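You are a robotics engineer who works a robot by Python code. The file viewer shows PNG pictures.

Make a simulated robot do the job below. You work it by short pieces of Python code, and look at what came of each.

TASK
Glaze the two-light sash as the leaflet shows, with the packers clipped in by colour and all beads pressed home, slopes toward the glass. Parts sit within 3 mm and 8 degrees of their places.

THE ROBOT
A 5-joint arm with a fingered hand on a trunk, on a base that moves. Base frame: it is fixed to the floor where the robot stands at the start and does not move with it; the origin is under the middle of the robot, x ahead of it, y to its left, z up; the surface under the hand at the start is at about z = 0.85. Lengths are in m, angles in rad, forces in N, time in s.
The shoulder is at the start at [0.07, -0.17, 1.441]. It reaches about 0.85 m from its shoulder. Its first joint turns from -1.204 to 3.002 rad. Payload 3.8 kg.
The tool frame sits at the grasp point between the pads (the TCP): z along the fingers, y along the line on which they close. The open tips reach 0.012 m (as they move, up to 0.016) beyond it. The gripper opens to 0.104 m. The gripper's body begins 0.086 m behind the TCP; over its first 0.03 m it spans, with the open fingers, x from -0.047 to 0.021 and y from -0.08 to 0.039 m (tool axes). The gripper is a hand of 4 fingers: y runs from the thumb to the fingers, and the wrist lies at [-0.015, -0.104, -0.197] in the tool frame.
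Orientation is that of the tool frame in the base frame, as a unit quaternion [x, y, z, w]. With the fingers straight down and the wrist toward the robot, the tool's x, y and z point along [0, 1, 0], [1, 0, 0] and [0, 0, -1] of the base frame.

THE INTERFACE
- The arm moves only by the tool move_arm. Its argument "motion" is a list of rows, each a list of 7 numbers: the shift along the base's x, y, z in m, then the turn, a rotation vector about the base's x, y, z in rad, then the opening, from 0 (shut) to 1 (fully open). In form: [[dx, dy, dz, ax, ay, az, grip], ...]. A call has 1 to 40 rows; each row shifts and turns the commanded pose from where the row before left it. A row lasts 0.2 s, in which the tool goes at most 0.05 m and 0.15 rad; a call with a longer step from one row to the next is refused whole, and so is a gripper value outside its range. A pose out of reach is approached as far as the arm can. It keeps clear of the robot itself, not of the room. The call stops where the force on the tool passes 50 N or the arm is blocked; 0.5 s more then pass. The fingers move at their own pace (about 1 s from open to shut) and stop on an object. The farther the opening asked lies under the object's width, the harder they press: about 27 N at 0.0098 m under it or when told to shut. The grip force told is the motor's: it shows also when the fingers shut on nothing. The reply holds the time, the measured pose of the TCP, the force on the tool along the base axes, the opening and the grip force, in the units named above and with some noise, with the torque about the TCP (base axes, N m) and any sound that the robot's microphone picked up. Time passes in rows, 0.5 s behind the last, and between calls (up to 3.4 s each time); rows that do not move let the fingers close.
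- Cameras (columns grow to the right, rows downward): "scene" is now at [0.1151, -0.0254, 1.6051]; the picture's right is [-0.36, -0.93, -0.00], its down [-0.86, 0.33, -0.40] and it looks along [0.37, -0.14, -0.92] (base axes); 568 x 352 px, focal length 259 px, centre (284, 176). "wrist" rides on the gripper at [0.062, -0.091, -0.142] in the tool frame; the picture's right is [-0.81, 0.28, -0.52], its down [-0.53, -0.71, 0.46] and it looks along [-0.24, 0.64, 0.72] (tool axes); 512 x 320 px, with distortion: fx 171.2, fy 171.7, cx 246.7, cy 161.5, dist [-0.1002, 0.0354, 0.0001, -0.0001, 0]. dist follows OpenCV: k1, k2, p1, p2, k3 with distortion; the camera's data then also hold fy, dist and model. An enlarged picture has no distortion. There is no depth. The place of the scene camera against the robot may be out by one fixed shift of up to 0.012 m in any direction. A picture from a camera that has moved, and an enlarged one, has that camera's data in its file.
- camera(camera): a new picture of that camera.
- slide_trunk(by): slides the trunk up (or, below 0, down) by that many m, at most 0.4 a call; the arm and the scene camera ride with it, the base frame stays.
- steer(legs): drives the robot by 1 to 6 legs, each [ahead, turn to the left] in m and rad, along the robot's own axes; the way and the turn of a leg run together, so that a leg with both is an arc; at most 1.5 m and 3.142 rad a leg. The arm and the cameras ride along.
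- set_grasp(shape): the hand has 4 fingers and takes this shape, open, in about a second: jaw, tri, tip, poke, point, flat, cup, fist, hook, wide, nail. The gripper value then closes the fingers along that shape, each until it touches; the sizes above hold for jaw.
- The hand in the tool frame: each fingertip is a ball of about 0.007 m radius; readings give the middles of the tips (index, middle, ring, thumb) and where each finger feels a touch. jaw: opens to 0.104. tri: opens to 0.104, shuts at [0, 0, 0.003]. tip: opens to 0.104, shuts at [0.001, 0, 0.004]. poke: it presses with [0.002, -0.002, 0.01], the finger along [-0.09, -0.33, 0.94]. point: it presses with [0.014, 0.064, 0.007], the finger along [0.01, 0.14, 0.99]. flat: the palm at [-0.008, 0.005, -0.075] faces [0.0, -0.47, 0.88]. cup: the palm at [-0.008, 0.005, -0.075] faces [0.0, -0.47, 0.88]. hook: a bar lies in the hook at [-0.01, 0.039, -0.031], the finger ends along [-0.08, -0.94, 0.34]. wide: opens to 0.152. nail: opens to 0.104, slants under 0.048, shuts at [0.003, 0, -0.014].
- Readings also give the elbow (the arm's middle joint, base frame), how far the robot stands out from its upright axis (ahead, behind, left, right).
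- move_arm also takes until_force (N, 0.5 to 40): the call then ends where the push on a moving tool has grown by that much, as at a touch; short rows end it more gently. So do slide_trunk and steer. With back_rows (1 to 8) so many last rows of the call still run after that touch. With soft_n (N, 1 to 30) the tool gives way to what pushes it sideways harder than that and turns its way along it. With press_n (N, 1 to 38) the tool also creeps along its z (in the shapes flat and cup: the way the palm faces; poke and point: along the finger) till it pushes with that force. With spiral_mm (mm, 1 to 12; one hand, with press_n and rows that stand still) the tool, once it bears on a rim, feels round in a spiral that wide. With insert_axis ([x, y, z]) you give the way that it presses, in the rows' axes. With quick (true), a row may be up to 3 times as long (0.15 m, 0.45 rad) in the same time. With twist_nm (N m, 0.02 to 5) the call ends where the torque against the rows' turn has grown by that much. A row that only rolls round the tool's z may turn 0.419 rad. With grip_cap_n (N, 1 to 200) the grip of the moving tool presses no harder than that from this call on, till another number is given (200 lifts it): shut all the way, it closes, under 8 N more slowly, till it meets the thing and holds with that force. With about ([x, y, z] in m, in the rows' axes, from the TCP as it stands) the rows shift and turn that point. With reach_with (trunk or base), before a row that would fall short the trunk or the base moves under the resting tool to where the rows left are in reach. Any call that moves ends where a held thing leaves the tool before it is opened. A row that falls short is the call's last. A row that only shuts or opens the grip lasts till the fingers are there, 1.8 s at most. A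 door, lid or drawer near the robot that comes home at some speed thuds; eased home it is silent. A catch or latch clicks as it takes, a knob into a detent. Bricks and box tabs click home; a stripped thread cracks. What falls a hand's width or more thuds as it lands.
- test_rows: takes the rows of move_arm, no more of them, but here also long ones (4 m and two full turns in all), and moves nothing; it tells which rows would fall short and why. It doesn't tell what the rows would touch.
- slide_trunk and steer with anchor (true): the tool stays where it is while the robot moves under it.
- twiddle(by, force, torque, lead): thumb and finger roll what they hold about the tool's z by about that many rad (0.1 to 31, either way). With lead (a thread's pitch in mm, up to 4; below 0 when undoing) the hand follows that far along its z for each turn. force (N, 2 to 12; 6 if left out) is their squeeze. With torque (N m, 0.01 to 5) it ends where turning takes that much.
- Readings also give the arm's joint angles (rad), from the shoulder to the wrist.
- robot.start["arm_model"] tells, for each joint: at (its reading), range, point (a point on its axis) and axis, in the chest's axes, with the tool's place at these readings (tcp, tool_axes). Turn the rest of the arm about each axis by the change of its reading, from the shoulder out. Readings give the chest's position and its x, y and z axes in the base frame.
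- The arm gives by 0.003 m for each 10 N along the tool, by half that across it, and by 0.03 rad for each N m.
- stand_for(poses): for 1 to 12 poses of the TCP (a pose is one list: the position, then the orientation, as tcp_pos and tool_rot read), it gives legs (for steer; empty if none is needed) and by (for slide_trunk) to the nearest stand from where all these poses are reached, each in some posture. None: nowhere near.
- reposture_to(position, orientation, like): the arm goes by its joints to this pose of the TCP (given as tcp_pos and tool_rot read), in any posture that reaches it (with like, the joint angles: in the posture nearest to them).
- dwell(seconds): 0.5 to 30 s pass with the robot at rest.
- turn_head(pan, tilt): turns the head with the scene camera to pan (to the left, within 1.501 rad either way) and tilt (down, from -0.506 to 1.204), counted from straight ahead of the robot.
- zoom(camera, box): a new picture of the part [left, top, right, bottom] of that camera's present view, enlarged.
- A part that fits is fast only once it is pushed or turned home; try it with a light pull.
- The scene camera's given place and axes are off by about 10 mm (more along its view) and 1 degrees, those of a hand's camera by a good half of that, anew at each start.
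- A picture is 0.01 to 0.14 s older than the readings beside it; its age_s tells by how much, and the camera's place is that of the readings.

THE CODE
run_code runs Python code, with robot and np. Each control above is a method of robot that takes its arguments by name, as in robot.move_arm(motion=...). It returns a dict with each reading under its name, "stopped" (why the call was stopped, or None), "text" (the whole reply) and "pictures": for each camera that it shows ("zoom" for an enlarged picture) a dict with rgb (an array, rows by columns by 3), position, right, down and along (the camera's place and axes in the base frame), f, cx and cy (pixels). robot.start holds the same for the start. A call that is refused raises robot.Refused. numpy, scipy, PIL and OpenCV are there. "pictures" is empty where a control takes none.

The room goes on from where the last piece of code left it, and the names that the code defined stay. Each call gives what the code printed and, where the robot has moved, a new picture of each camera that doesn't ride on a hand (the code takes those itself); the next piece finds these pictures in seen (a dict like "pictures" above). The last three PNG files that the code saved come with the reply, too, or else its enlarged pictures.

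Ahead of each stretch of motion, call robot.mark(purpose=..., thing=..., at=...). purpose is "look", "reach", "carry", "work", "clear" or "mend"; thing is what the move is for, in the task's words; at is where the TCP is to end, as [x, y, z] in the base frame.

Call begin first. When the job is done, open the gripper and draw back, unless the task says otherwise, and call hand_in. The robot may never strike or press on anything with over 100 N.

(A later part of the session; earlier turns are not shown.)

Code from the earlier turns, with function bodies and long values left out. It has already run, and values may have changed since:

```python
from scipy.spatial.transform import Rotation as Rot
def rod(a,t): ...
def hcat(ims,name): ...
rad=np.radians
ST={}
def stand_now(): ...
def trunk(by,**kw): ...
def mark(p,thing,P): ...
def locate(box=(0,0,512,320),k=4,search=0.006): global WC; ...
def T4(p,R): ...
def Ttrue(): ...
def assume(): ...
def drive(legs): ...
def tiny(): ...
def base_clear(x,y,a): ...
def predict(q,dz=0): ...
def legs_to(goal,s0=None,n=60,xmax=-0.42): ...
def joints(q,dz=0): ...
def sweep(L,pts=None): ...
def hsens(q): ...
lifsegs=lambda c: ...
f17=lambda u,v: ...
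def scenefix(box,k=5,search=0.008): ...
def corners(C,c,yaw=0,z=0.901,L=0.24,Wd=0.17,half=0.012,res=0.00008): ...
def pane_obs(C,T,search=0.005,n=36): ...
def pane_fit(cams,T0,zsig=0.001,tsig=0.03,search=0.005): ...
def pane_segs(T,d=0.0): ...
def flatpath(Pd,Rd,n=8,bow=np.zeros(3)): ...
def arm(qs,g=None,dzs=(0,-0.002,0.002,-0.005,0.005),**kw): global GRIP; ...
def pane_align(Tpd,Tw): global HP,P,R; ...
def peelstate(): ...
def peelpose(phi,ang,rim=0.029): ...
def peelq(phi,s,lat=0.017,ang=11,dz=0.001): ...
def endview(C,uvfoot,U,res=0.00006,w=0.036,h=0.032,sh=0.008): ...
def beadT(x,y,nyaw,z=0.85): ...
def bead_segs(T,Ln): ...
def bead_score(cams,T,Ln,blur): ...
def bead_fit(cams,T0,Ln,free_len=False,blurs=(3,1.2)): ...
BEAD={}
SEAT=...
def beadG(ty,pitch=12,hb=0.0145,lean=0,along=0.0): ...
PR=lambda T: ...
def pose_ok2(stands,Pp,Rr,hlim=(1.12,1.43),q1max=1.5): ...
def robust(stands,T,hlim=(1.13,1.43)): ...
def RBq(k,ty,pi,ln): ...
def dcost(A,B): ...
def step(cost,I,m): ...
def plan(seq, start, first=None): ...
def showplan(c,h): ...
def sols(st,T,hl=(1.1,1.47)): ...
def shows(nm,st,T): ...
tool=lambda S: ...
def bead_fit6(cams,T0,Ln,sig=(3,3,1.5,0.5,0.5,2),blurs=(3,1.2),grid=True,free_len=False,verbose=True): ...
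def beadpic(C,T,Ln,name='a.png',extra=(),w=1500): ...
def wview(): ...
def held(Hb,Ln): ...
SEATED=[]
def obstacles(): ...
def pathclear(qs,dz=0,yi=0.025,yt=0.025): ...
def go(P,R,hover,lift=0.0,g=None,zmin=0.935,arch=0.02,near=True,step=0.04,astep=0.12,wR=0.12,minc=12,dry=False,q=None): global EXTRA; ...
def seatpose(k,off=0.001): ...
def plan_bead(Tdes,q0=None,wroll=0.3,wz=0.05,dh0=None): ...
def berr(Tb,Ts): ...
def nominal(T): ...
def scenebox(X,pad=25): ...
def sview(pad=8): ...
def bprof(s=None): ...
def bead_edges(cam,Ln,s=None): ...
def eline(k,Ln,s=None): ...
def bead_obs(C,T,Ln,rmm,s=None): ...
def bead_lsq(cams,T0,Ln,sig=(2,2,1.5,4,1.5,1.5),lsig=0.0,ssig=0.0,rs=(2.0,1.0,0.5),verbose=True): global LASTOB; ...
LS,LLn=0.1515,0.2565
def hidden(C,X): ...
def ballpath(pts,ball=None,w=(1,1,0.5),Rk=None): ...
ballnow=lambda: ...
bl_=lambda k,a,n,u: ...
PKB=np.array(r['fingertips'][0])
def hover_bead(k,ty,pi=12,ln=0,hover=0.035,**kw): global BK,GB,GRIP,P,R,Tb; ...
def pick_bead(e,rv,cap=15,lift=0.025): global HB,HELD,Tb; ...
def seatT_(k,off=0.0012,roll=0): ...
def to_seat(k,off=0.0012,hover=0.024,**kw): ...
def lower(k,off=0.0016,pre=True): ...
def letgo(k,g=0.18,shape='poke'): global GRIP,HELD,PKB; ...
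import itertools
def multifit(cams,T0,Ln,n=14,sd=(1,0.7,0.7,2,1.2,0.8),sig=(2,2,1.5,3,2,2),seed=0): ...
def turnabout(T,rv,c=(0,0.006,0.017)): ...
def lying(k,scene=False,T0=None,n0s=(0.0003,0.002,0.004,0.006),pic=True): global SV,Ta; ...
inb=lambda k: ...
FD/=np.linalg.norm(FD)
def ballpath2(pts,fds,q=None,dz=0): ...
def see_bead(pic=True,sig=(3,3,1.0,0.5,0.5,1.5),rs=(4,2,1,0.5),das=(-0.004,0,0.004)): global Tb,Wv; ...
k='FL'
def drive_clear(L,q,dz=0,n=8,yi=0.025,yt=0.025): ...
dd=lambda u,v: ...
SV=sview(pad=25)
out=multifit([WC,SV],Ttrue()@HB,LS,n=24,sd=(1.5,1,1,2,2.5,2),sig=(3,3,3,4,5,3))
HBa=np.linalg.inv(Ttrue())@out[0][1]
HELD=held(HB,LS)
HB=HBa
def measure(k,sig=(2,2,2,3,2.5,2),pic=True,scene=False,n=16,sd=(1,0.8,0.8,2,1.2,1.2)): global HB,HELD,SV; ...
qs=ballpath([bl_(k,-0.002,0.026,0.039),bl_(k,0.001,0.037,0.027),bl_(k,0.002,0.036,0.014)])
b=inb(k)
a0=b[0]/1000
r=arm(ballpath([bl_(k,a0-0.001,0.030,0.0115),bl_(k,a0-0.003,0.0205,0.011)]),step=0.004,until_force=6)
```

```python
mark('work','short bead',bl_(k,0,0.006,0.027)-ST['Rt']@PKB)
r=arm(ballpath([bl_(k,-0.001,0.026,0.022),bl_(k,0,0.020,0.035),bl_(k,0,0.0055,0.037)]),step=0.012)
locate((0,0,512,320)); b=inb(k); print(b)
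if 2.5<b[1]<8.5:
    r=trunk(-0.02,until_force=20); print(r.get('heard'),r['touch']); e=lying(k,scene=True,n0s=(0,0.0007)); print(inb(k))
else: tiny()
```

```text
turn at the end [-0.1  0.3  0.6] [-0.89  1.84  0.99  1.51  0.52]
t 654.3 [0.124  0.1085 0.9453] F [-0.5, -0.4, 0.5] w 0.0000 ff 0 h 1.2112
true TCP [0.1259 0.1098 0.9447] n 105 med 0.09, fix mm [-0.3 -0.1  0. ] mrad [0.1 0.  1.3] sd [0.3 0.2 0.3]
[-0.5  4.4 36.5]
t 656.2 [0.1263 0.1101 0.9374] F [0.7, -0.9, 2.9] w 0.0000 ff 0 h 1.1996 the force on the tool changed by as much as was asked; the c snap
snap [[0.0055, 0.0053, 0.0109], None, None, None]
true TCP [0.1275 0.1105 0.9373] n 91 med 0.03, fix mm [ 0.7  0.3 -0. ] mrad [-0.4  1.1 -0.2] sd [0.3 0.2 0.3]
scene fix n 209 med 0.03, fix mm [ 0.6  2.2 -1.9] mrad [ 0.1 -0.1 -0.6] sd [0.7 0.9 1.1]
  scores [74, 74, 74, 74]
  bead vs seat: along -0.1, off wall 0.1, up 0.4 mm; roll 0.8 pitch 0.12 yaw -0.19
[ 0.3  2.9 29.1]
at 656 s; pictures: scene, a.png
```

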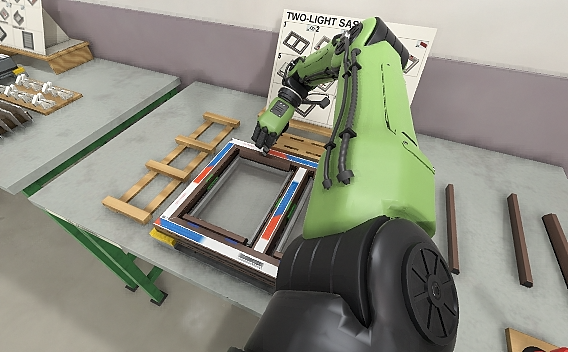

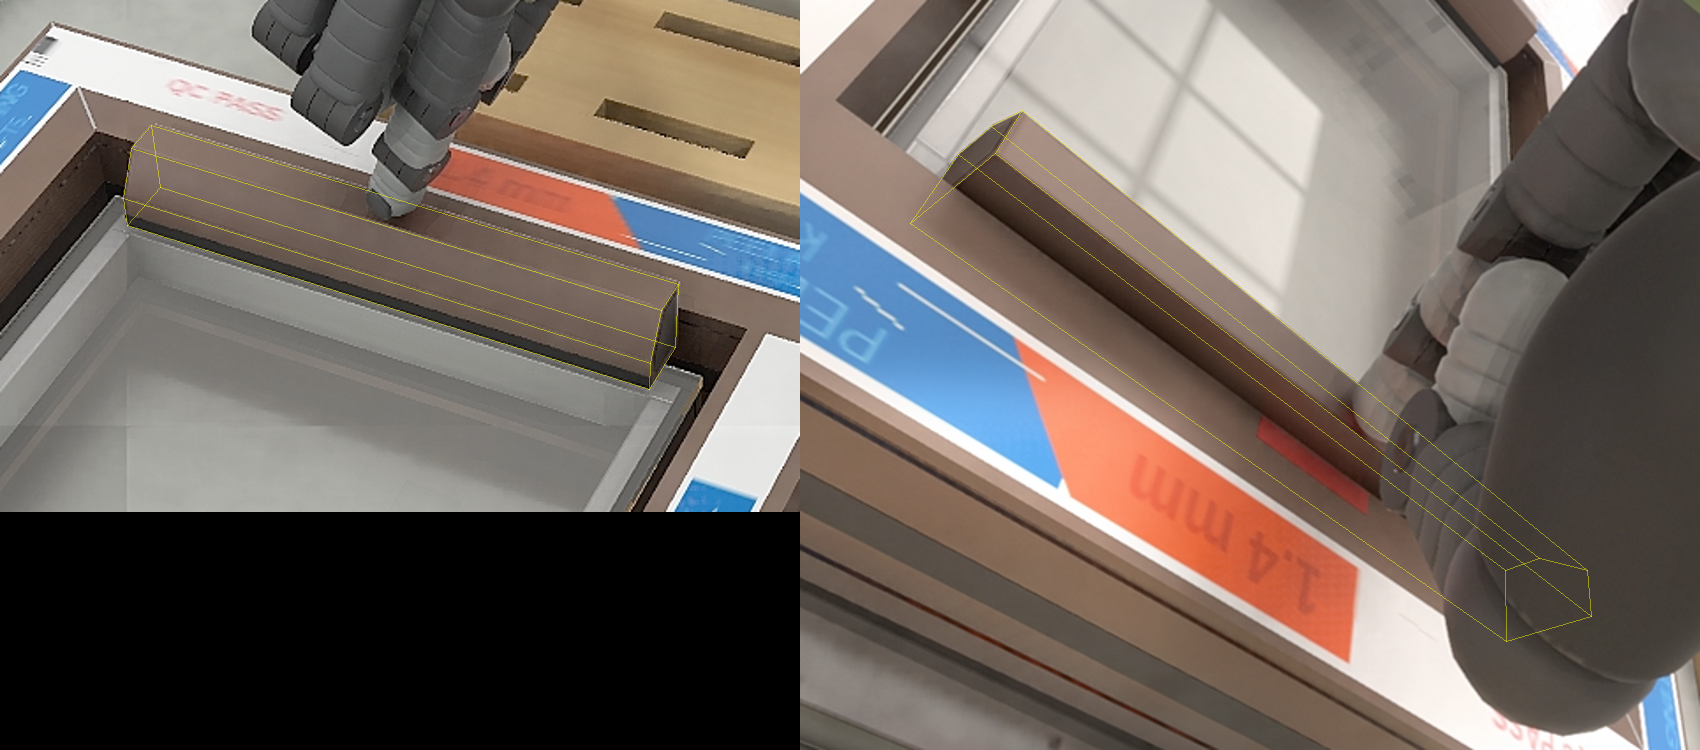

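```python
SEATED.append('FL'); assume()
OPT=[(12,0,0.0),(12,-8,0.06),(12,8,0.06),(12,-15,0.3),(12,15,0.3),(8,0,0.06),(8,-8,0.12),(8,8,0.12),(8,-15,0.36),(8,15,0.36)]
import time; t0=time.time(); res_=[]
for order in itertools.permutations(['L1','L2','L3','L4']):
    if order.index('L1')<order.index('L2'): continue
    for odd in ('L2','L3'):
        for oty in 'TF':
            for sF in (('LL','RL'),('RL','LL')):
                for sT in (('LR','RR'),('RR','LR')):
                    f=list(sF); t=list(sT); seq=[]
                    for b in order:
                        if b=='L4': seq.append((b,t.pop(0),'T'))
                        elif b==odd: seq.append((b,t.pop(0),oty))
                        else: seq.append((b,f.pop(0),'F'))
                    c,h=plan(seq,stand_now()); res_.append((c,seq,h))
    if time.time()-t0>100: print('cut',order); break
res_.sort(key=lambda r:r[0])
for c,seq,h in res_[:5]: print(seq); showplan(c,h)
print(len(res_),time.time()-t0); tiny()
```

```text
cut ('L3', 'L2', 'L1', 'L4')
[('L2', 'LR', 'T'), ('L3', 'RL', 'F'), ('L4', 'RR', 'T'), ('L1', 'LL', 'F')]
cost 1.92
    ('L2', 'T', 12, 0) [-0.505 -0.39  66.005] m 0.21 h 1.41
    ('LR', 'T', 12, 0) [-0.505 -0.39  74.005] m 0.47 h 1.17
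    ('L3', 'F', 8, -8) [-0.505 -0.39  74.005] m 0.10 h 1.35
    ('RL', 'F', 8, -8) [-0.505 -0.39  74.005] m 0.12 h 1.29
    ('L4', 'T', 12, -8) [-0.505 -0.39  50.004] m 0.25 h 1.24
    ('RR', 'T', 12, -8) [-0.505 -0.39  50.004] m 0.31 h 1.16
    ('L1', 'F', 8, 8) [-0.505 -0.39  50.004] m 0.26 h 1.17
    ('LL', 'F', 8, 8) [-0.505 -0.35  90.007] m 0.19 h 1.19
[('L2', 'LL', 'F'), ('L3', 'RR', 'T'), ('L4', 'LR', 'T'), ('L1', 'RL', 'F')]
cost 2.08
    ('L2', 'F', 8, 8) [-0.475 -0.39  42.003] m 0.23 h 1.16
    ('LL', 'F', 8, 8) [-0.475 -0.39  90.007] m 0.19 h 1.14
    ('L3', 'T', 8, 0) [-0.475 -0.39  50.004] m 0.21 h 1.39
    ('RR', 'T', 8, 0) [-0.475 -0.39  50.004] m 0.30 h 1.16
    ('L4', 'T', 12, 0) [-0.475 -0.39  50.004] m 0.21 h 1.25
    ('LR', 'T', 12, 0) [-0.475 -0.39  74.005] m 0.44 h 1.17
    ('L1', 'F', 8, -8) [-0.475 -0.39  74.005] m 0.10 h 1.37
    ('RL', 'F', 8, -8) [-0.475 -0.39  74.005] m 0.12 h 1.29
[('L2', 'LL', 'F'), ('L4', 'RR', 'T'), ('L3', 'LR', 'T'), ('L1', 'RL', 'F')]
cost 2.08
    ('L2', 'F', 8, 8) [-0.475 -0.39  42.003] m 0.23 h 1.16
    ('LL', 'F', 8, 8) [-0.475 -0.39  90.007] m 0.19 h 1.14
    ('L4', 'T', 12, 0) [-0.475 -0.39  50.004] m 0.21 h 1.25
    ('RR', 'T', 12, 0) [-0.475 -0.39  50.004] m 0.29 h 1.16
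    ('L3', 'T', 8, 0) [-0.475 -0.39  50.004] m 0.21 h 1.39
    ('LR', 'T', 8, 0) [-0.475 -0.39  74.005] m 0.37 h 1.18
    ('L1', 'F', 8, -8) [-0.475 -0.39  74.005] m 0.10 h 1.37
    ('RL', 'F', 8, -8) [-0.475 -0.39  74.005] m 0.12 h 1.29
[('L2', 'LR', 'T'), ('L4', 'RR', 'T'), ('L1', 'LL', 'F'), ('L3', 'RL', 'F')]
cost 2.18
    ('L2', 'T', 12, 0) [-0.505 -0.39  66.005] m 0.21 h 1.41
    ('LR', 'T', 12, 0) [-0.505 -0.39  74.005] m 0.47 h 1.17
    ('L4', 'T', 12, -8) [-0.505 -0.39  50.004] m 0.25 h 1.24
    ('RR', 'T', 12, -8) [-0.505 -0.39  50.004] m 0.31 h 1.16
    ('L1', 'F', 8, 8) [-0.505 -0.39  50.004] m 0.26 h 1.17
    ('LL', 'F', 8, 8) [-0.475 -0.35  90.007] m 0.19 h 1.20
    ('L3', 'F', 8, -8) [-0.475 -0.35  74.005] m 0.10 h 1.37
    ('RL', 'F', 8, -8) [-0.475 -0.35  74.005] m 0.12 h 1.31
[('L2', 'RR', 'T'), ('L1', 'LL', 'F'), ('L4', 'LR', 'T'), ('L3', 'RL', 'F')]
cost 2.19
    ('L2', 'T', 8, 0) [-0.505 -0.43  66.005] m 0.22 h 1.40
    ('RR', 'T', 8, 0) [-0.505 -0.43  66.005] m 0.36 h 1.30
    ('L1', 'F', 8, 8) [-0.505 -0.43  66.005] m 0.12 h 1.27
    ('LL', 'F', 8, 8) [-0.475 -0.35  90.007] m 0.19 h 1.20
    ('L4', 'T', 12, 0) [-0.475 -0.39  50.004] m 0.21 h 1.25
    ('LR', 'T', 12, 0) [-0.475 -0.39  74.005] m 0.44 h 1.17
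    ('L3', 'F', 8, -8) [-0.475 -0.39  74.005] m 0.10 h 1.38
    ('RL', 'F', 8, -8) [-0.475 -0.39  74.005] m 0.12 h 1.29
112 111.61622262001038
at 656 s; pictures: a.png
```

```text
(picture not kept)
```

```python
print(np.round(ST['q'],2),ST['cp'][2])
for a in (62,66,70,74):
    st=(-0.495,-0.385,rad(a)); print(a); shows(' L2',st,BEAD['L2'][0]@beadG('T',12,lean=0)); shows(' LR',st,SEAT['LR']@beadG('T',12,lean=0))
    shows(' L3',st,BEAD['L3'][0]@beadG('F',8,lean=-8)); shows(' RL',st,SEAT['RL']@beadG('F',8,lean=-8))
L=legs_to(np.array([-0.5,-0.385,rad(68)]),xmax=-0.415); sweep(L); print(drive_clear(L,ST['q'],0.05))
tiny()
```

```text
[-0.87  1.84  0.98  1.54  0.52] 1.1996
62
 L2 ['h 1.358 m 0.03 s 2.2 [ 0.26  0.68  1.04 -1.98  2.21]']
 LR []
 L3 ['h 1.336 m 0.08 s 0.9 [-1.07  1.41  0.98  0.7   0.95]']
 RL []
66
 L2 ['h 1.422 m 0.27 s 1.5 [ 0.29  0.65  0.72 -1.72  2.27]']
 LR []
 L3 ['h 1.347 m 0.08 s 1.0 [-1.07  1.33  0.9   0.74  0.92]']
 RL []
70
 L2 ['h 1.454 m -0.04 s 1.2 [ 0.36  0.65  0.41 -1.51  2.29]']
 LR ['h 1.107 m 0.34 s 2.0 [-0.54  2.23  1.89  0.01  2.02]']
 L3 ['h 1.355 m 0.09 s 1.0 [-1.06  1.24  0.82  0.79  0.9 ]']
 RL ['h 1.265 m 0.09 s 0.6 [-0.98  2.47  1.83 -0.18  2.1 ]']
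74
 L2 []
 LR ['h 1.174 m 0.52 s 1.5 [-0.63  2.04  1.89 -0.08  1.87]']
 L3 ['h 1.361 m 0.10 s 1.1 [-1.05  1.16  0.72  0.85  0.88]']
 RL ['h 1.293 m 0.12 s 0.5 [-1.03  2.35  1.82 -0.23  2.04]']
  legs [(-0.044, -31), (-0.133, 13)] cost 0.41
   ([-0.42, -0.24], 76, [0.18, -0.01, 0.94])
   ([-0.43, -0.26], 65, [0.2, -0.13, 0.94])
   ([-0.44, -0.27], 55, [0.21, -0.27, 0.94])
   ([-0.46, -0.31], 59, [0.18, -0.25, 0.94])
   ([-0.48, -0.34], 63, [0.16, -0.24, 0.94])
   ([-0.5, -0.39], 68, [0.13, -0.23, 0.94])
{}
at 656 s; pictures: a.png
```

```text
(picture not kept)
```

```python
t0=time.time(); res2=[]
for order in [('L4','L2','L1','L3'),('L4','L2','L3','L1'),('L4','L3','L2','L1')]:
    for odd in ('L2','L3'):
        for sF in (('LL','RL'),('RL','LL')):
            for sT in (('LR','RR'),('RR','LR')):
                f=list(sF); t=list(sT); seq=[]
                for b in order:
                    if b in ('L4',odd): seq.append((b,t.pop(0),'T'))
                    else: seq.append((b,f.pop(0),'F'))
                c,h=plan(seq,stand_now()); res2.append((c,seq,h))
res2.sort(key=lambda r:r[0])
for c,seq,h in res2[:4]: print(seq); showplan(c,h)
tiny()
```

```text
[('L4', 'RR', 'T'), ('L3', 'LR', 'T'), ('L2', 'LL', 'F'), ('L1', 'RL', 'F')]
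cost 1.97
    ('L4', 'T', 12, 0) [-0.475 -0.43  58.004] m 0.21 h 1.29
    ('RR', 'T', 12, 0) [-0.475 -0.43  58.004] m 0.34 h 1.21
    ('L3', 'T', 12, 0) [-0.475 -0.43  58.004] m 0.28 h 1.41
    ('LR', 'T', 12, 0) [-0.475 -0.43  98.007] m 0.47 h 1.38
    ('L2', 'F', 8, 0) [-0.475 -0.43  98.007] m 0.12 h 1.42
    ('LL', 'F', 8, 0) [-0.535 -0.19  82.006] m 0.12 h 1.31
    ('L1', 'F', 8, -8) [-0.535 -0.19  82.006] m 0.14 h 1.42
    ('RL', 'F', 8, -8) [-0.535 -0.19  82.006] m 0.11 h 1.44
[('L4', 'RR', 'T'), ('L3', 'LR', 'T'), ('L2', 'RL', 'F'), ('L1', 'LL', 'F')]
cost 2.07
    ('L4', 'T', 12, -8) [-0.505 -0.43  58.004] m 0.20 h 1.29
    ('RR', 'T', 12, -8) [-0.505 -0.43  58.004] m 0.36 h 1.21
    ('L3', 'T', 12, 0) [-0.505 -0.43  58.004] m 0.23 h 1.37
    ('LR', 'T', 12, 0) [-0.505 -0.43  98.007] m 0.46 h 1.38
    ('L2', 'F', 8, 0) [-0.505 -0.43  98.007] m 0.12 h 1.39
    ('RL', 'F', 8, 0) [ -0.505  -0.39  106.008] m 0.10 h 1.44
    ('L1', 'F', 8, 8) [ -0.505  -0.39  106.008] m 0.12 h 1.41
    ('LL', 'F', 8, 8) [-0.505 -0.39  98.007] m 0.13 h 1.20
[('L4', 'RR', 'T'), ('L2', 'LL', 'F'), ('L3', 'LR', 'T'), ('L1', 'RL', 'F')]
cost 2.12
    ('L4', 'T', 12, 0) [-0.475 -0.39  50.004] m 0.21 h 1.25
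    ('RR', 'T', 12, 0) [-0.475 -0.39  50.004] m 0.29 h 1.16
    ('L2', 'F', 8, 8) [-0.475 -0.39  50.004] m 0.11 h 1.24
    ('LL', 'F', 8, 8) [-0.475 -0.39  90.007] m 0.19 h 1.14
    ('L3', 'T', 12, 0) [-0.475 -0.35  50.004] m 0.21 h 1.38
    ('LR', 'T', 12, 0) [-0.475 -0.35  74.005] m 0.49 h 1.22
    ('L1', 'F', 8, -8) [-0.475 -0.35  74.005] m 0.10 h 1.39
    ('RL', 'F', 8, -8) [-0.475 -0.35  74.005] m 0.12 h 1.31
[('L4', 'LR', 'T'), ('L3', 'RL', 'F'), ('L2', 'RR', 'T'), ('L1', 'LL', 'F')]
cost 2.13
    ('L4', 'T', 12, 0) [-0.475 -0.35  42.003] m 0.23 h 1.20
    ('LR', 'T', 12, 0) [-0.475 -0.35  74.005] m 0.49 h 1.22
    ('L3', 'F', 8, -8) [-0.475 -0.35  74.005] m 0.10 h 1.37
    ('RL', 'F', 8, -8) [-0.475 -0.35  74.005] m 0.12 h 1.31
    ('L2', 'T', 8, 0) [-0.475 -0.35  58.004] m 0.16 h 1.42
    ('RR', 'T', 8, 0) [-0.475 -0.35  58.004] m 0.31 h 1.31
    ('L1', 'F', 8, 0) [-0.475 -0.35  58.004] m 0.10 h 1.30
    ('LL', 'F', 8, 0) [-0.445 -0.27  82.006] m 0.16 h 1.26
at 656 s; pictures: a.png
```

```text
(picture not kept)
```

```python
st=(-0.475,-0.425,rad(58)); shows(' L4',st,BEAD['L4'][0]@beadG('T',12)); shows(' RR',st,SEAT['RR']@beadG('T',12)); shows(' L3',st,BEAD['L3'][0]@beadG('T',12))
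L=legs_to(np.array(st),xmax=-0.415); sweep(L); cl=drive_clear(L,ST['q'],0.08); print(cl,base_clear(*st))
assert not cl
mark('clear','short bead',ST['pt']+[0,0,0.08]); trunk(0.08)
mark('reach','long bead',PR(BEAD['L4'][0]@beadG('T',12))[0]); r=drive(L); print(r['stopped'])
s=stand_now(); shows(' L4',s,BEAD['L4'][0]@beadG('T',12)); shows(' RR',s,SEAT['RR']@beadG('T',12))
assume(); P,R=PR(BEAD['L4'][0]@beadG('T',12)); qs=go(P,R,0.035,zmin=0.94,arch=0.02,near=False,dry=True)
for q in qs: p_,R_=predict(q); print(np.round(p_,3),np.round(R_[:,2],2),np.round(q,2),np.round(joints(q)[2],2))
```

```text
L4 ['h 1.287 m 0.21 s 1.3 [-0.95  1.3   0.71  1.32  0.84]']
 RR ['h 1.222 m 0.37 s 1.5 [-0.66  1.87  2.14 -0.14  1.51]']
 L3 ['h 1.417 m 0.30 s 1.4 [ 0.26  0.68  0.75 -1.67  2.2 ]']
  legs [(-0.114, -10), (-0.092, -18)] cost 0.38
   ([-0.43, -0.26], 83, [0.14, 0.04, 0.94])
   ([-0.43, -0.3], 79, [0.15, -0.03, 0.94])
   ([-0.44, -0.34], 76, [0.16, -0.1, 0.94])
   ([-0.45, -0.37], 70, [0.17, -0.19, 0.94])
   ([-0.46, -0.4], 64, [0.18, -0.29, 0.94])
   ([-0.48, -0.42], 58, [0.17, -0.38, 0.94])
{} 0.029240809909618998
t 657.6 [0.1272 0.111  1.0144] F [0.7, 0.4, 0.0] w 0.0000 ff 0 h 1.2792
t 660.3 [ 0.1672 -0.389   1.0158] F [0.1, 0.6, -0.1] w 0.0000 ff 0 h 1.2785
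  stand -0.475 -0.427 57.7
None
 L4 ['h 1.287 m 0.21 s 1.3 [-0.95  1.31  0.73  1.31  0.85]']
 RR ['h 1.215 m 0.36 s 1.6 [-0.65  1.89  2.15 -0.14  1.53]']
  path: rows 10, lowest 0.840, highest TCP 1.016, most tilt 22 deg +0.045 h 1.289 [-0.95  1.31  0.73  1.31  0.84]
  clear {'L4': (20.0, 'thumb', '19/19')}
[ 0.171 -0.411  1.003] [-0.06  0.36 -0.93] [-0.9   1.8   0.94  1.54  0.53] [ 0.03 -0.57  1.3 ]
[ 0.173 -0.433  0.99 ] [-0.05  0.35 -0.94] [-0.92  1.76  0.91  1.54  0.54] [ 0.02 -0.58  1.29]
[ 0.173 -0.456  0.977] [-0.04  0.33 -0.94] [-0.94  1.71  0.88  1.54  0.55] [ 0.02 -0.59  1.28]
[ 0.173 -0.479  0.963] [-0.04  0.32 -0.95] [-0.96  1.66  0.85  1.53  0.57] [ 0.01 -0.6   1.27]
[ 0.17  -0.503  0.948] [-0.03  0.3  -0.95] [-0.97  1.61  0.83  1.51  0.6 ] [ 0.01 -0.62  1.26]
[ 0.167 -0.526  0.932] [-0.02  0.28 -0.96] [-0.98  1.56  0.81  1.49  0.63] [-0.   -0.63  1.25]
[ 0.162 -0.549  0.915] [-0.02  0.27 -0.96] [-0.98  1.5   0.79  1.45  0.67] [-0.01 -0.64  1.24]
[ 0.157 -0.572  0.897] [-0.01  0.25 -0.97] [-0.97  1.44  0.77  1.41  0.72] [-0.02 -0.66  1.23]
[ 0.152 -0.594  0.879] [-0.01  0.23 -0.97] [-0.97  1.37  0.75  1.36  0.78] [-0.03 -0.67  1.22]
[ 0.146 -0.617  0.86 ] [-0.01  0.21 -0.98] [-0.95  1.31  0.73  1.31  0.84] [-0.05 -0.68  1.2 ]
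at 660 s; pictures: scene
```

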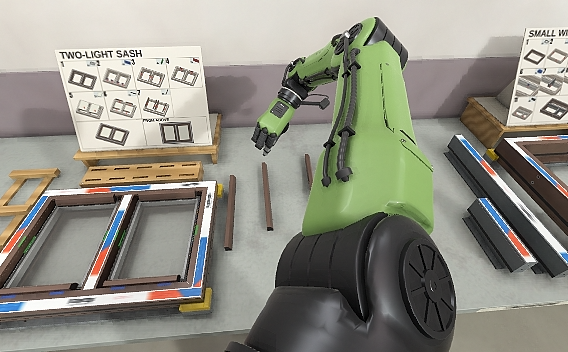

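```python
e,rv=hover_bead('L4','T',12,0,arch=0.0)
```

```text
t 661.2 [ 0.1666 -0.3878  1.0141] F [-0.1, -0.5, 0.7] w 0.0933 ff 0 h 1.2771
  path: rows 10, lowest 0.839, highest TCP 1.014, most tilt 22 deg +0.045 h 1.287 [-0.95  1.3   0.72  1.31  0.84]
  clear {'L4': (20.0, 'thumb', '19/19')}
t 665.2 [ 0.1673 -0.3874  1.0596] F [0.2, -1.1, 0.1] w 0.0948 ff 0 h 1.3210
t 668.3 [ 0.1445 -0.617   0.9021] F [0.6, -0.6, 0.4] w 0.0344 ff 0 h 1.3238
  scores [110, 111, 112]
  bead [ 0.1467 -0.6235  0.8501] n-yaw 93.0
  hand err (along, across, up) [-1.8 -0.2 31.9] deg [-0.3 -0.5 -0.4]
at 668 s; pictures: scene, a.png
```

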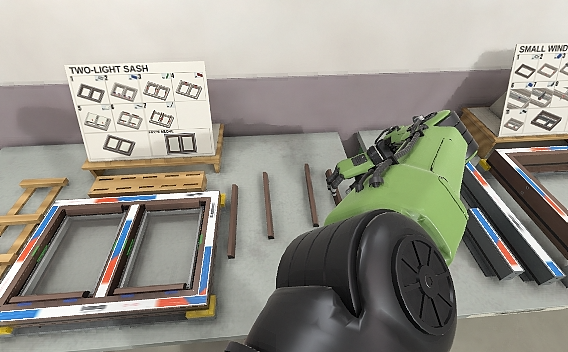

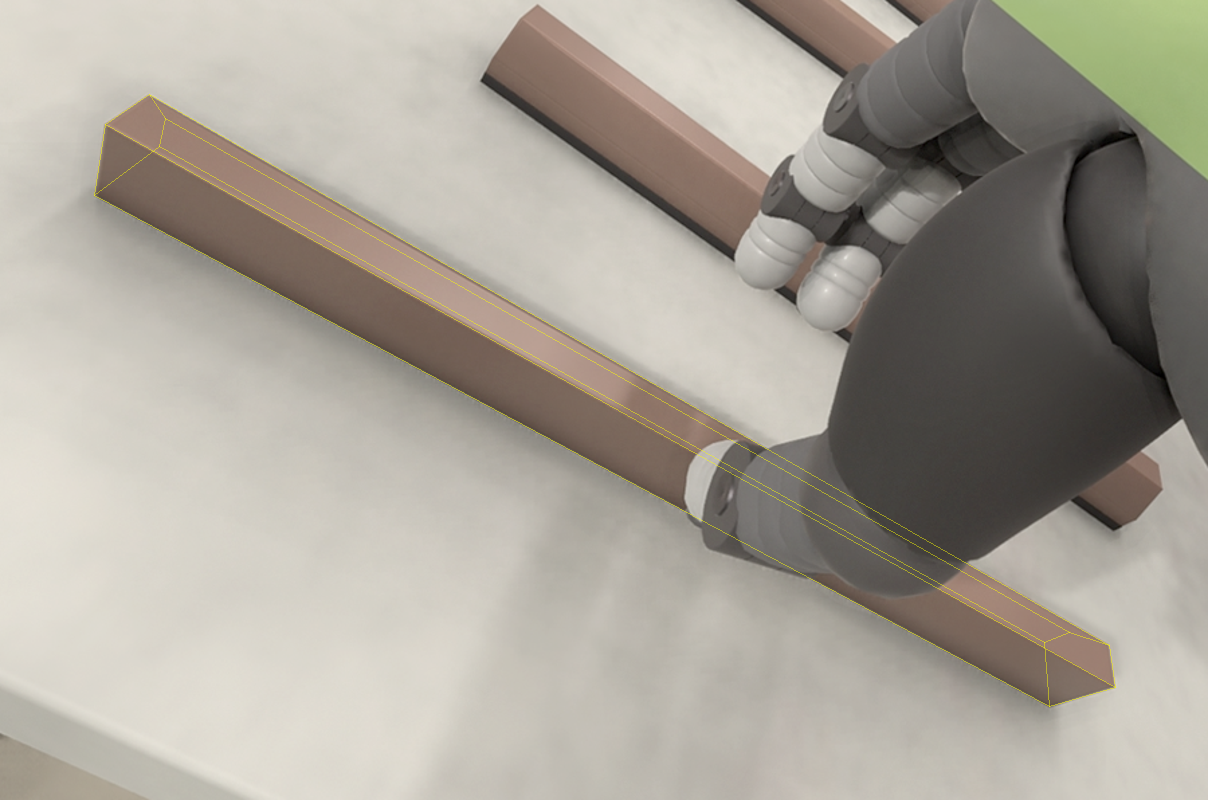

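```python
pick_bead(e,rv,lift=0.03)
```

```text
t 671.0 [ 0.1444 -0.6196  0.8713] F [-0.3, 0.7, -1.0] w 0.0344 ff 0 h 1.2933
  scores [96, 104, 114]
  bead [ 0.1487 -0.6232  0.85  ] n-yaw 93.1
  hand err (along, across, up) [-1.7 -0.7 -0.5] deg [-0.5 -0.7 -0.5]
t 672.5 [ 0.1447 -0.6191  0.8715] F [0.8, -0.3, 1.0] w 0.0100 ff 15 h 1.2933
  tips [0.0083, 0.0113, 0.0041] [0.0005, -0.0142, 0.0037]
t 673.1 [ 0.1447 -0.6192  0.8717] F [0.3, 0.4, 1.3] w 0.0090 ff 15 h 1.2933
t 674.2 [ 0.1443 -0.619   0.9009] F [0.1, -0.5, -0.9] w 0.0085 ff 15 h 1.3215
[[0.0096, 0.0059, 0.0046], [-0.0082, 0.0057, 0.0051], None, [-0.0001, -0.0079, 0.0039]]
  bead [ 0.1467 -0.6258  0.879 ] n [138] med 0.04 moved [-0.5 -1.9 -0.7] [-1.39  0.81 -0.01] sd [0.5 0.3 0.3] [0.39 0.26 0.23]  
  touches on the bead [[-10.7, 13.8, 17.1], [7.1, 13.5, 17.1], [-1.1, 0.1, 15.0]] turned [-1.2  1.   0.1]
at 674 s; pictures: scene, a.png
```

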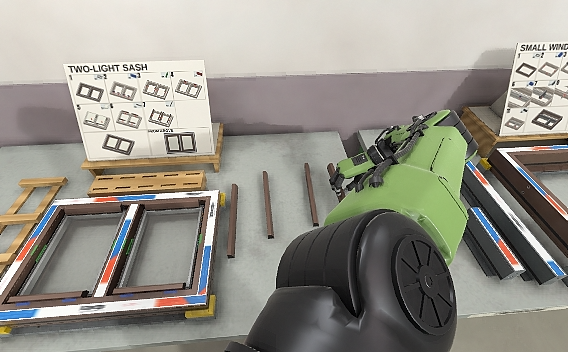

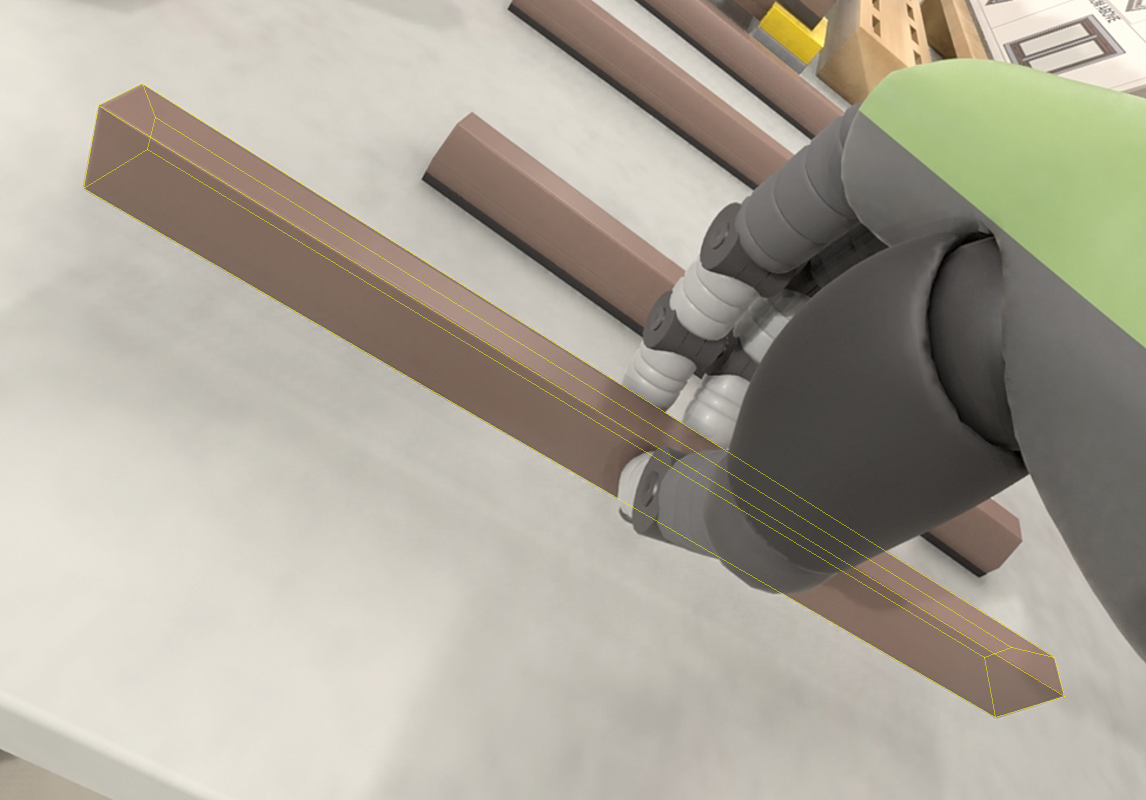

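```python
def lpose(k,a=0,n=0,u=0,pitch=0,roll=0):
    """long bead in its seat's frame; a and pitch count toward the far rail (pitch>0: far end low)"""
    sg=SEAT[k][0,0]; return SEAT[k]@T4([sg*a,n,u],rod(np.array([0,1.,0]),rad(sg*pitch))@rod(np.array([1.,0,0]),rad(roll)))
def ends(k,T=None):
    T=Ttrue()@HB if T is None else T; D=np.linalg.inv(SEAT[k])@T; sg=SEAT[k][0,0]; o={}
    for nm,x in (('near',-sg*LLn/2),('far',sg*LLn/2)):
        X=(D@[x,0,0,1])[:3]-[x,0,0]; X[0]*=sg; o[nm]=np.round(X*1000,1)
    print('  ends (toward far, off wall, up): near',o['near'],'far',o['far'],'roll %.1f'%np.degrees(Rot.from_matrix(D[:3,:3]).as_rotvec()[0])); return o
k='RR'; assume(); Td=lpose(k,-0.002,-0.002,0,1.0); T=Td@np.linalg.inv(HB); qd=plan_bead(Td,nominal(T),wroll=0.5,wz=0.02)
qs=go(*PR(T),0.04,q=qd,arch=0.02,zmin=0.95,lift=0.0,wR=0.3,dry=True); up=max(0,qd[1]+0.04)
for q in qs: p_,R_=predict(q,up); print(np.round(p_,3),np.round(R_[:,2],2),np.round(q,2), np.round((p_+HELD@R_.T)[:,2].min(),3),np.round((R_@HB[:3,0]),2),np.round(joints(q,up)[2],2))
tiny()
```

```text
plan: err mm [ 0. -0.] deg [ 0.  0. -0.] dh -0.1007 s 1.6
  path: rows 15, lowest 0.877, highest TCP 1.028, most tilt 13 deg +0.000 h 1.221 [-0.65  1.86  2.17 -0.17  1.5 ]
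  clear {'L3': (15.1, 'held', '4/36')}
[ 0.172 -0.559  0.911] [-0.01  0.21 -0.98] [-0.91  1.38  0.83  1.19  0.92] 0.888 [ 1.    0.06 -0.02] [-0.03 -0.66  1.26]
[ 0.191 -0.501  0.924] [-0.    0.22 -0.98] [-0.86  1.45  0.95  1.06  1.02] 0.9 [ 1.    0.03 -0.02] [-0.01 -0.65  1.27]
[ 0.198 -0.444  0.936] [-0.01  0.22 -0.97] [-0.82  1.51  1.08  0.92  1.11] 0.912 [ 1.    0.01 -0.03] [-0.   -0.63  1.29]
[ 0.191 -0.39   0.948] [-0.01  0.23 -0.97] [-0.79  1.57  1.22  0.78  1.18] 0.924 [ 1.    0.01 -0.03] [ 0.   -0.62  1.3 ]
[ 0.172 -0.339  0.96 ] [-0.01  0.23 -0.97] [-0.76  1.63  1.38  0.63  1.23] 0.936 [ 1.    0.03 -0.03] [ 0.01 -0.61  1.32]
[ 0.142 -0.293  0.97 ] [-0.    0.22 -0.97] [-0.74  1.69  1.55  0.47  1.27] 0.948 [ 1.    0.05 -0.02] [ 0.02 -0.6   1.33]
[ 0.107 -0.257  0.981] [ 0.01  0.23 -0.97] [-0.72  1.73  1.72  0.3   1.31] 0.96 [ 1.    0.06 -0.01] [ 0.02 -0.59  1.34]
[ 0.069 -0.231  0.992] [ 0.01  0.23 -0.97] [-0.7   1.77  1.88  0.13  1.37] 0.97 [ 1.    0.04 -0.01] [ 0.02 -0.58  1.35]
[ 0.033 -0.212  1.007] [ 0.01  0.22 -0.97] [-0.68  1.81  2.03 -0.02  1.43] 0.985 [ 1.    0.02 -0.02] [ 0.03 -0.57  1.37]
[-0.001 -0.198  1.026] [ 0.01  0.22 -0.97] [-0.65  1.86  2.17 -0.17  1.5 ] 1.003 [ 1.   -0.   -0.02] [ 0.03 -0.56  1.38]
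at 674 s; pictures: a.png
```

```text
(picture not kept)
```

```python
mark('carry','long bead',T[:3,3]); go(*PR(T),0.04,q=qd,arch=0.04,zmin=0.95,wR=0.3,step=0.035,astep=0.11,minc=10)
e=measure(k,scene=True,sd=(1,0.8,0.8,2,0.7,0.7)); ends(k)
```

```text
path: rows 15, lowest 0.877, highest TCP 1.028, most tilt 13 deg +0.000 h 1.221 [-0.65  1.86  2.17 -0.17  1.5 ]
  clear {'L3': (15.1, 'held', '4/36')}
t 678.1 [-0.0019 -0.198   1.0269] F [0.0, -0.4, -0.9] w 0.0084 ff 15 h 1.3206
t 679.4 [-0.0035 -0.1981  0.9696] F [0.1, -0.6, -1.3] w 0.0084 ff 15 h 1.2613
true TCP [-0.0018 -0.1956  0.9676] n 172 med 0.04, fix mm [-0.5 -0.2 -0.8] mrad [-0.5  0.  -1.5] sd [0.3 0.2 0.3]
scene fix n 256 med 0.04, fix mm [ 0.4  2.6 -0.9] mrad [ 0.  -0.5 -0.7] sd [0.8 0.9 1.3]
  scores [129, 128, 128, 128, 127]
  bead vs seat: along -1.3, off wall 0.6, up 42.1 mm; roll -1.6 pitch 0.98 yaw -1.01
  ends (toward far, off wall, up): near [-1.2  2.9 44.3] far [-1.3 -1.7 39.9] roll -1.6
at 679 s; pictures: scene, a.png
```

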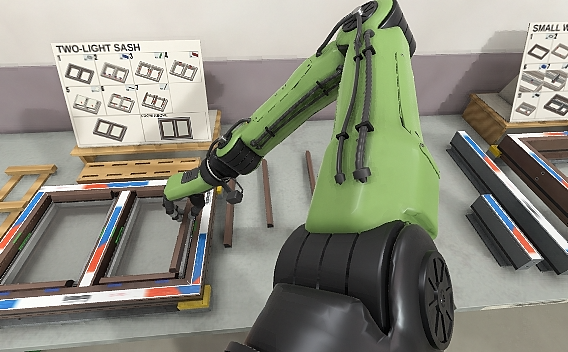

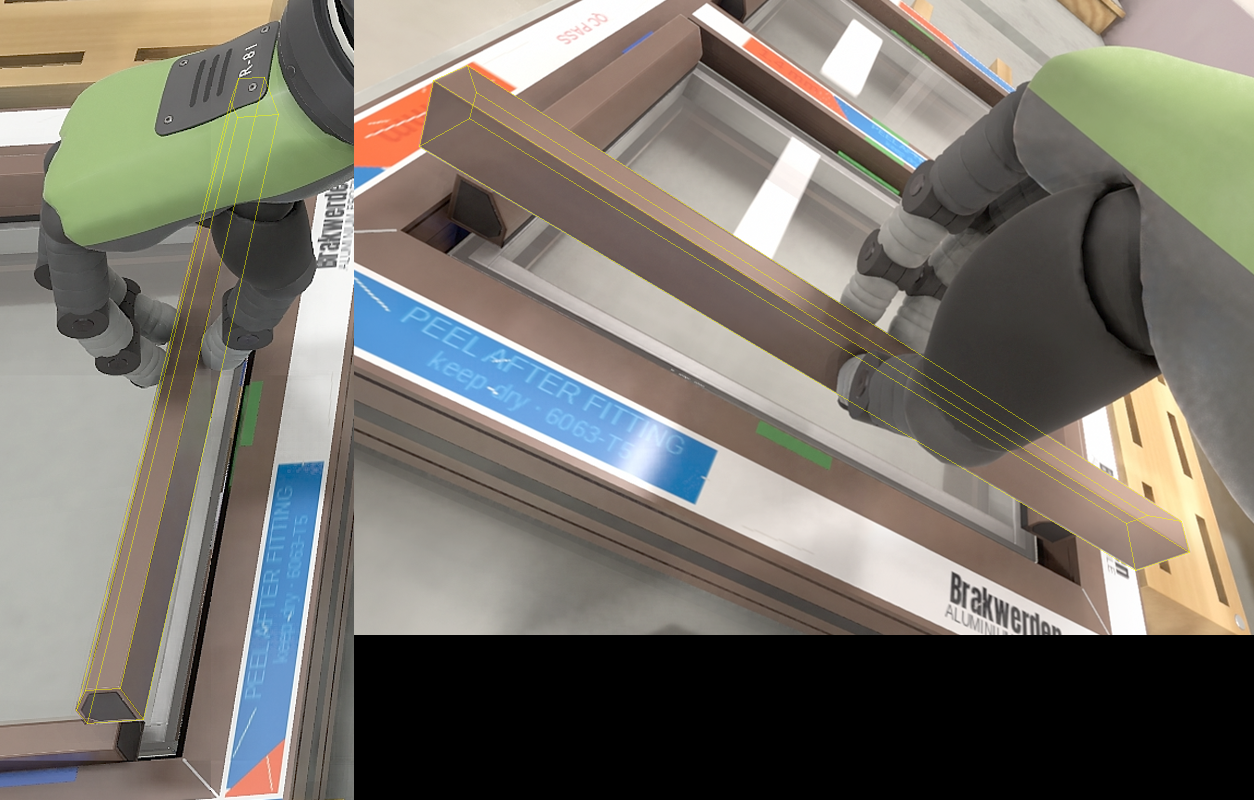

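```python
q,dh=plan_bead(lpose(k,-0.002,-0.0023,0,1.0),wroll=0.3,wz=0.2); arm([q],step=0.004)
e=measure(k,scene=True,n=5,sd=(0.5,0.5,0.5,1,0.4,0.4),pic=False); o=ends(k)
if max(o['near'][1],o['far'][1])<0.3:
    mark('work','long bead',(lpose(k,0,0,0.007)@np.linalg.inv(HB))[:3,3]); r=trunk(0.0165-e[2],until_force=3)
    e=measure(k,scene=True,n=6,sd=(0.5,0.5,0.5,1,0.4,0.4)); o=ends(k)
else: tiny()
```

```text
plan: err mm [-0.  0.] deg [-1.5 -0.   0. ] dh -0.0378 s 1.5
t 680.3 [-0.0015 -0.2011  0.9641] F [0.1, 0.1, -0.8] w 0.0094 ff 15 h 1.2614
true TCP [-0.0022 -0.1987  0.9632] n 172 med 0.04, fix mm [0.6 0.8 0.3] mrad [-0.7 -0.3 -0.4] sd [0.3 0.2 0.3]
scene fix n 257 med 0.04, fix mm [ 0.1  2.6 -0.7] mrad [-0.1 -0.8 -0.9] sd [0.8 0.9 1.3]
  scores [113, 106, 105, 98, 97]
  bead vs seat: along -1.9, off wall -2.6, up 37.9 mm; roll -2.1 pitch 0.67 yaw -1.81
  ends (toward far, off wall, up): near [-1.9  1.5 39.3] far [-2.  -6.7 36.5] roll -2.1
at 680 s; pictures: scene, a.png
```

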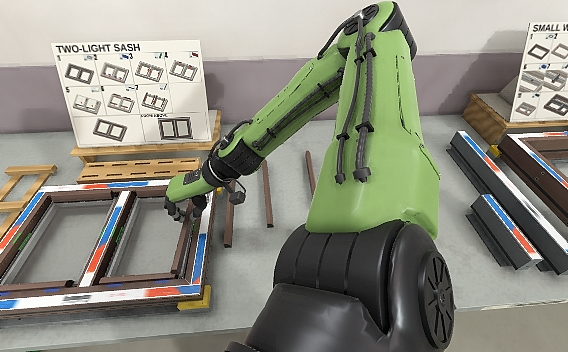

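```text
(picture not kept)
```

```python
def tips(r): t=np.array(r['fingertips'])*1000; print('  tips i',t[0],'m',t[1],'t',t[3],'di %.1f'%(t[0][1]-t[1][1]),'touch',[np.round(np.array(x)*1000,1).tolist() for x in r['touch'] if x])
Td=lpose(k,-0.002,-0.0042,0,1.0)@T4([0,0,0],rod(np.array([0,0,1.]),rad(-0.7)))
q,dh=plan_bead(Td,wroll=0.3,wz=0.2); r=arm([q],step=0.004); tips(r)
e=measure(k,scene=True,n=8,sd=(0.5,0.5,0.5,1,0.5,0.8),pic=False); o=ends(k)
if max(o['near'][1],o['far'][1])<0:
    mark('work','long bead',(lpose(k,0,0,0.007)@np.linalg.inv(HB))[:3,3]); r=trunk(0.0168-e[2],until_force=3); tips(r)
    e=measure(k,scene=True,n=8,sd=(0.5,0.5,0.5,1,0.5,0.8)); o=ends(k)
else: tiny()
```

```text
plan: err mm [-0.  0.] deg [-1.2  0.   0. ] dh -0.0349 s 1.5
t 681.1 [-0.0028 -0.2026  0.9594] F [-0.2, 0.4, 0.3] w 0.0094 ff 15 h 1.2614
  tips i [8.6 9.8 4.2] m [-7.4 10.4  2.5] t [  0.6 -12.    1.1] di -0.6 touch [[7.2, 5.9, 4.8], [-6.8, 6.0, 5.9], [1.7, -7.0, 3.6]]
true TCP [-0.0015 -0.2006  0.96  ] n 172 med 0.04, fix mm [ 0.6  0.6 -0.9] mrad [-1.2 -0.3 -3.5] sd [0.3 0.2 0.3]
scene fix n 253 med 0.03, fix mm [ 0.5  2.4 -0.7] mrad [ 0.1 -0.5 -0.7] sd [0.8 0.9 1.3]
  scores [134, 130, 130, 129, 128]
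  bead vs seat: along -1.4, off wall -3.7, up 34.4 mm; roll -0.5 pitch 0.67 yaw -0.69
  ends (toward far, off wall, up): near [-1.4 -2.2 35.9] far [-1.4 -5.3 32.9] roll -0.5
t 682.7 [-0.0031 -0.2035  0.9435] F [0.6, -0.1, -0.9] w 0.0094 ff 14 h 1.2454
  tips i [8.6 9.8 4.2] m [-7.4 10.4  2.5] t [  0.6 -12.    1.1] di -0.6 touch [[8.6, 5.2, 5.3], [-6.9, 5.3, 6.5], [0.6, -7.3, 4.2]]
true TCP [-0.0016 -0.2007  0.943 ] n 149 med 0.04, fix mm [-1.2  0.8 -0.6] mrad [-0.7  0.7 -0.6] sd [0.3 0.2 0.3]
scene fix n 237 med 0.04, fix mm [ 0.1  2.5 -0.6] mrad [-0.  -0.7 -0.8] sd [0.8 0.9 1.3]
  scores [123, 123, 123, 123, 123]
  bead vs seat: along -1.3, off wall -4.1, up 17.4 mm; roll -1.0 pitch 0.74 yaw -0.72
  ends (toward far, off wall, up): near [-1.3 -2.5 19.1] far [-1.4 -5.7 15.8] roll -1.0
at 683 s; pictures: scene, a.png
```

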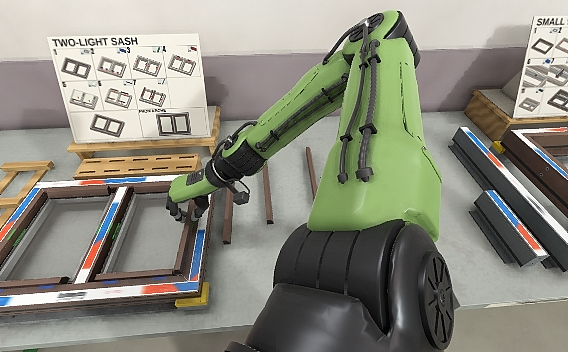

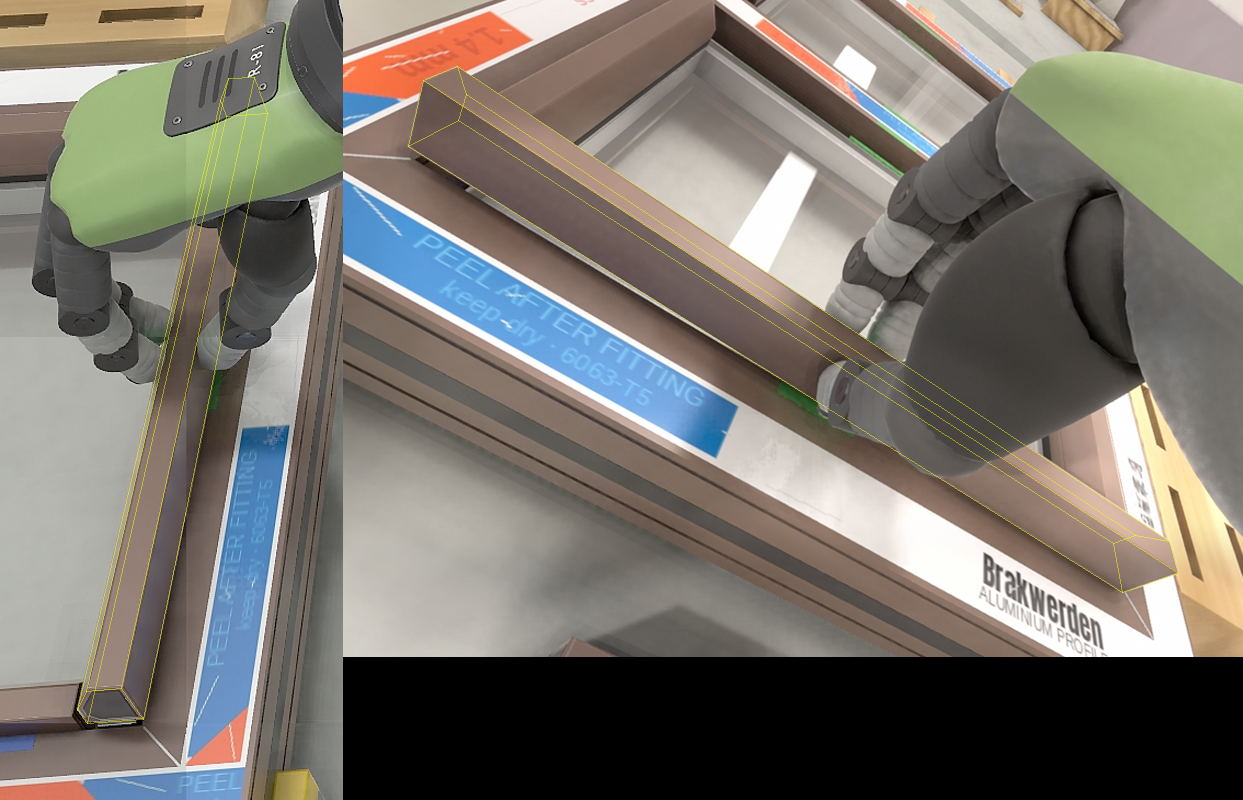

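```python
def bmove(Td,wroll=0.15,**kw):
    q,dh=plan_bead(Td,wroll=wroll,wz=3,dh0=0); kw.setdefault('step',0.003); r=arm([q],**kw); tips(r); return r
r=bmove(lpose(k,-0.002,0.002,0.0168,0.8),until_force=5)
e=measure(k,scene=True,n=8,sd=(0.5,0.5,0.5,1,0.5,0.6)); o=ends(k)
```

```text
plan: err mm [-0. -0.] deg [ 7. -0. -0.] dh -0.0000 s 1.7
t 683.8 [-0.0047 -0.1992  0.9423] F [-0.4, -3.1, 0.5] w 0.0083 ff 16 h 1.2429
  tips i [ 7.9 10.4  3.6] m [-8.4  9.3  4.2] t [  1.7 -11.9   2.7] di 1.1 touch [[7.9, 6.7, 4.9], [-8.6, 5.8, 4.5], [0.7, -8.6, 4.2]]
true TCP [-0.003  -0.1977  0.9424] n 132 med 0.03, fix mm [-0.6  1.1 -0.6] mrad [ 0.   0.8 -0.8] sd [0.3 0.3 0.2]
scene fix n 240 med 0.03, fix mm [ 0.1  2.3 -0.6] mrad [ 0.  -0.7 -0.8] sd [0.8 0.9 1.3]
  scores [128, 128, 128, 128, 128]
  bead vs seat: along -2.6, off wall 1.0, up 16.0 mm; roll 4.3 pitch 0.86 yaw -0.17
  ends (toward far, off wall, up): near [-2.6  1.3 17.9] far [-2.6  0.7 14. ] roll 4.3
at 684 s; pictures: scene, a.png
```

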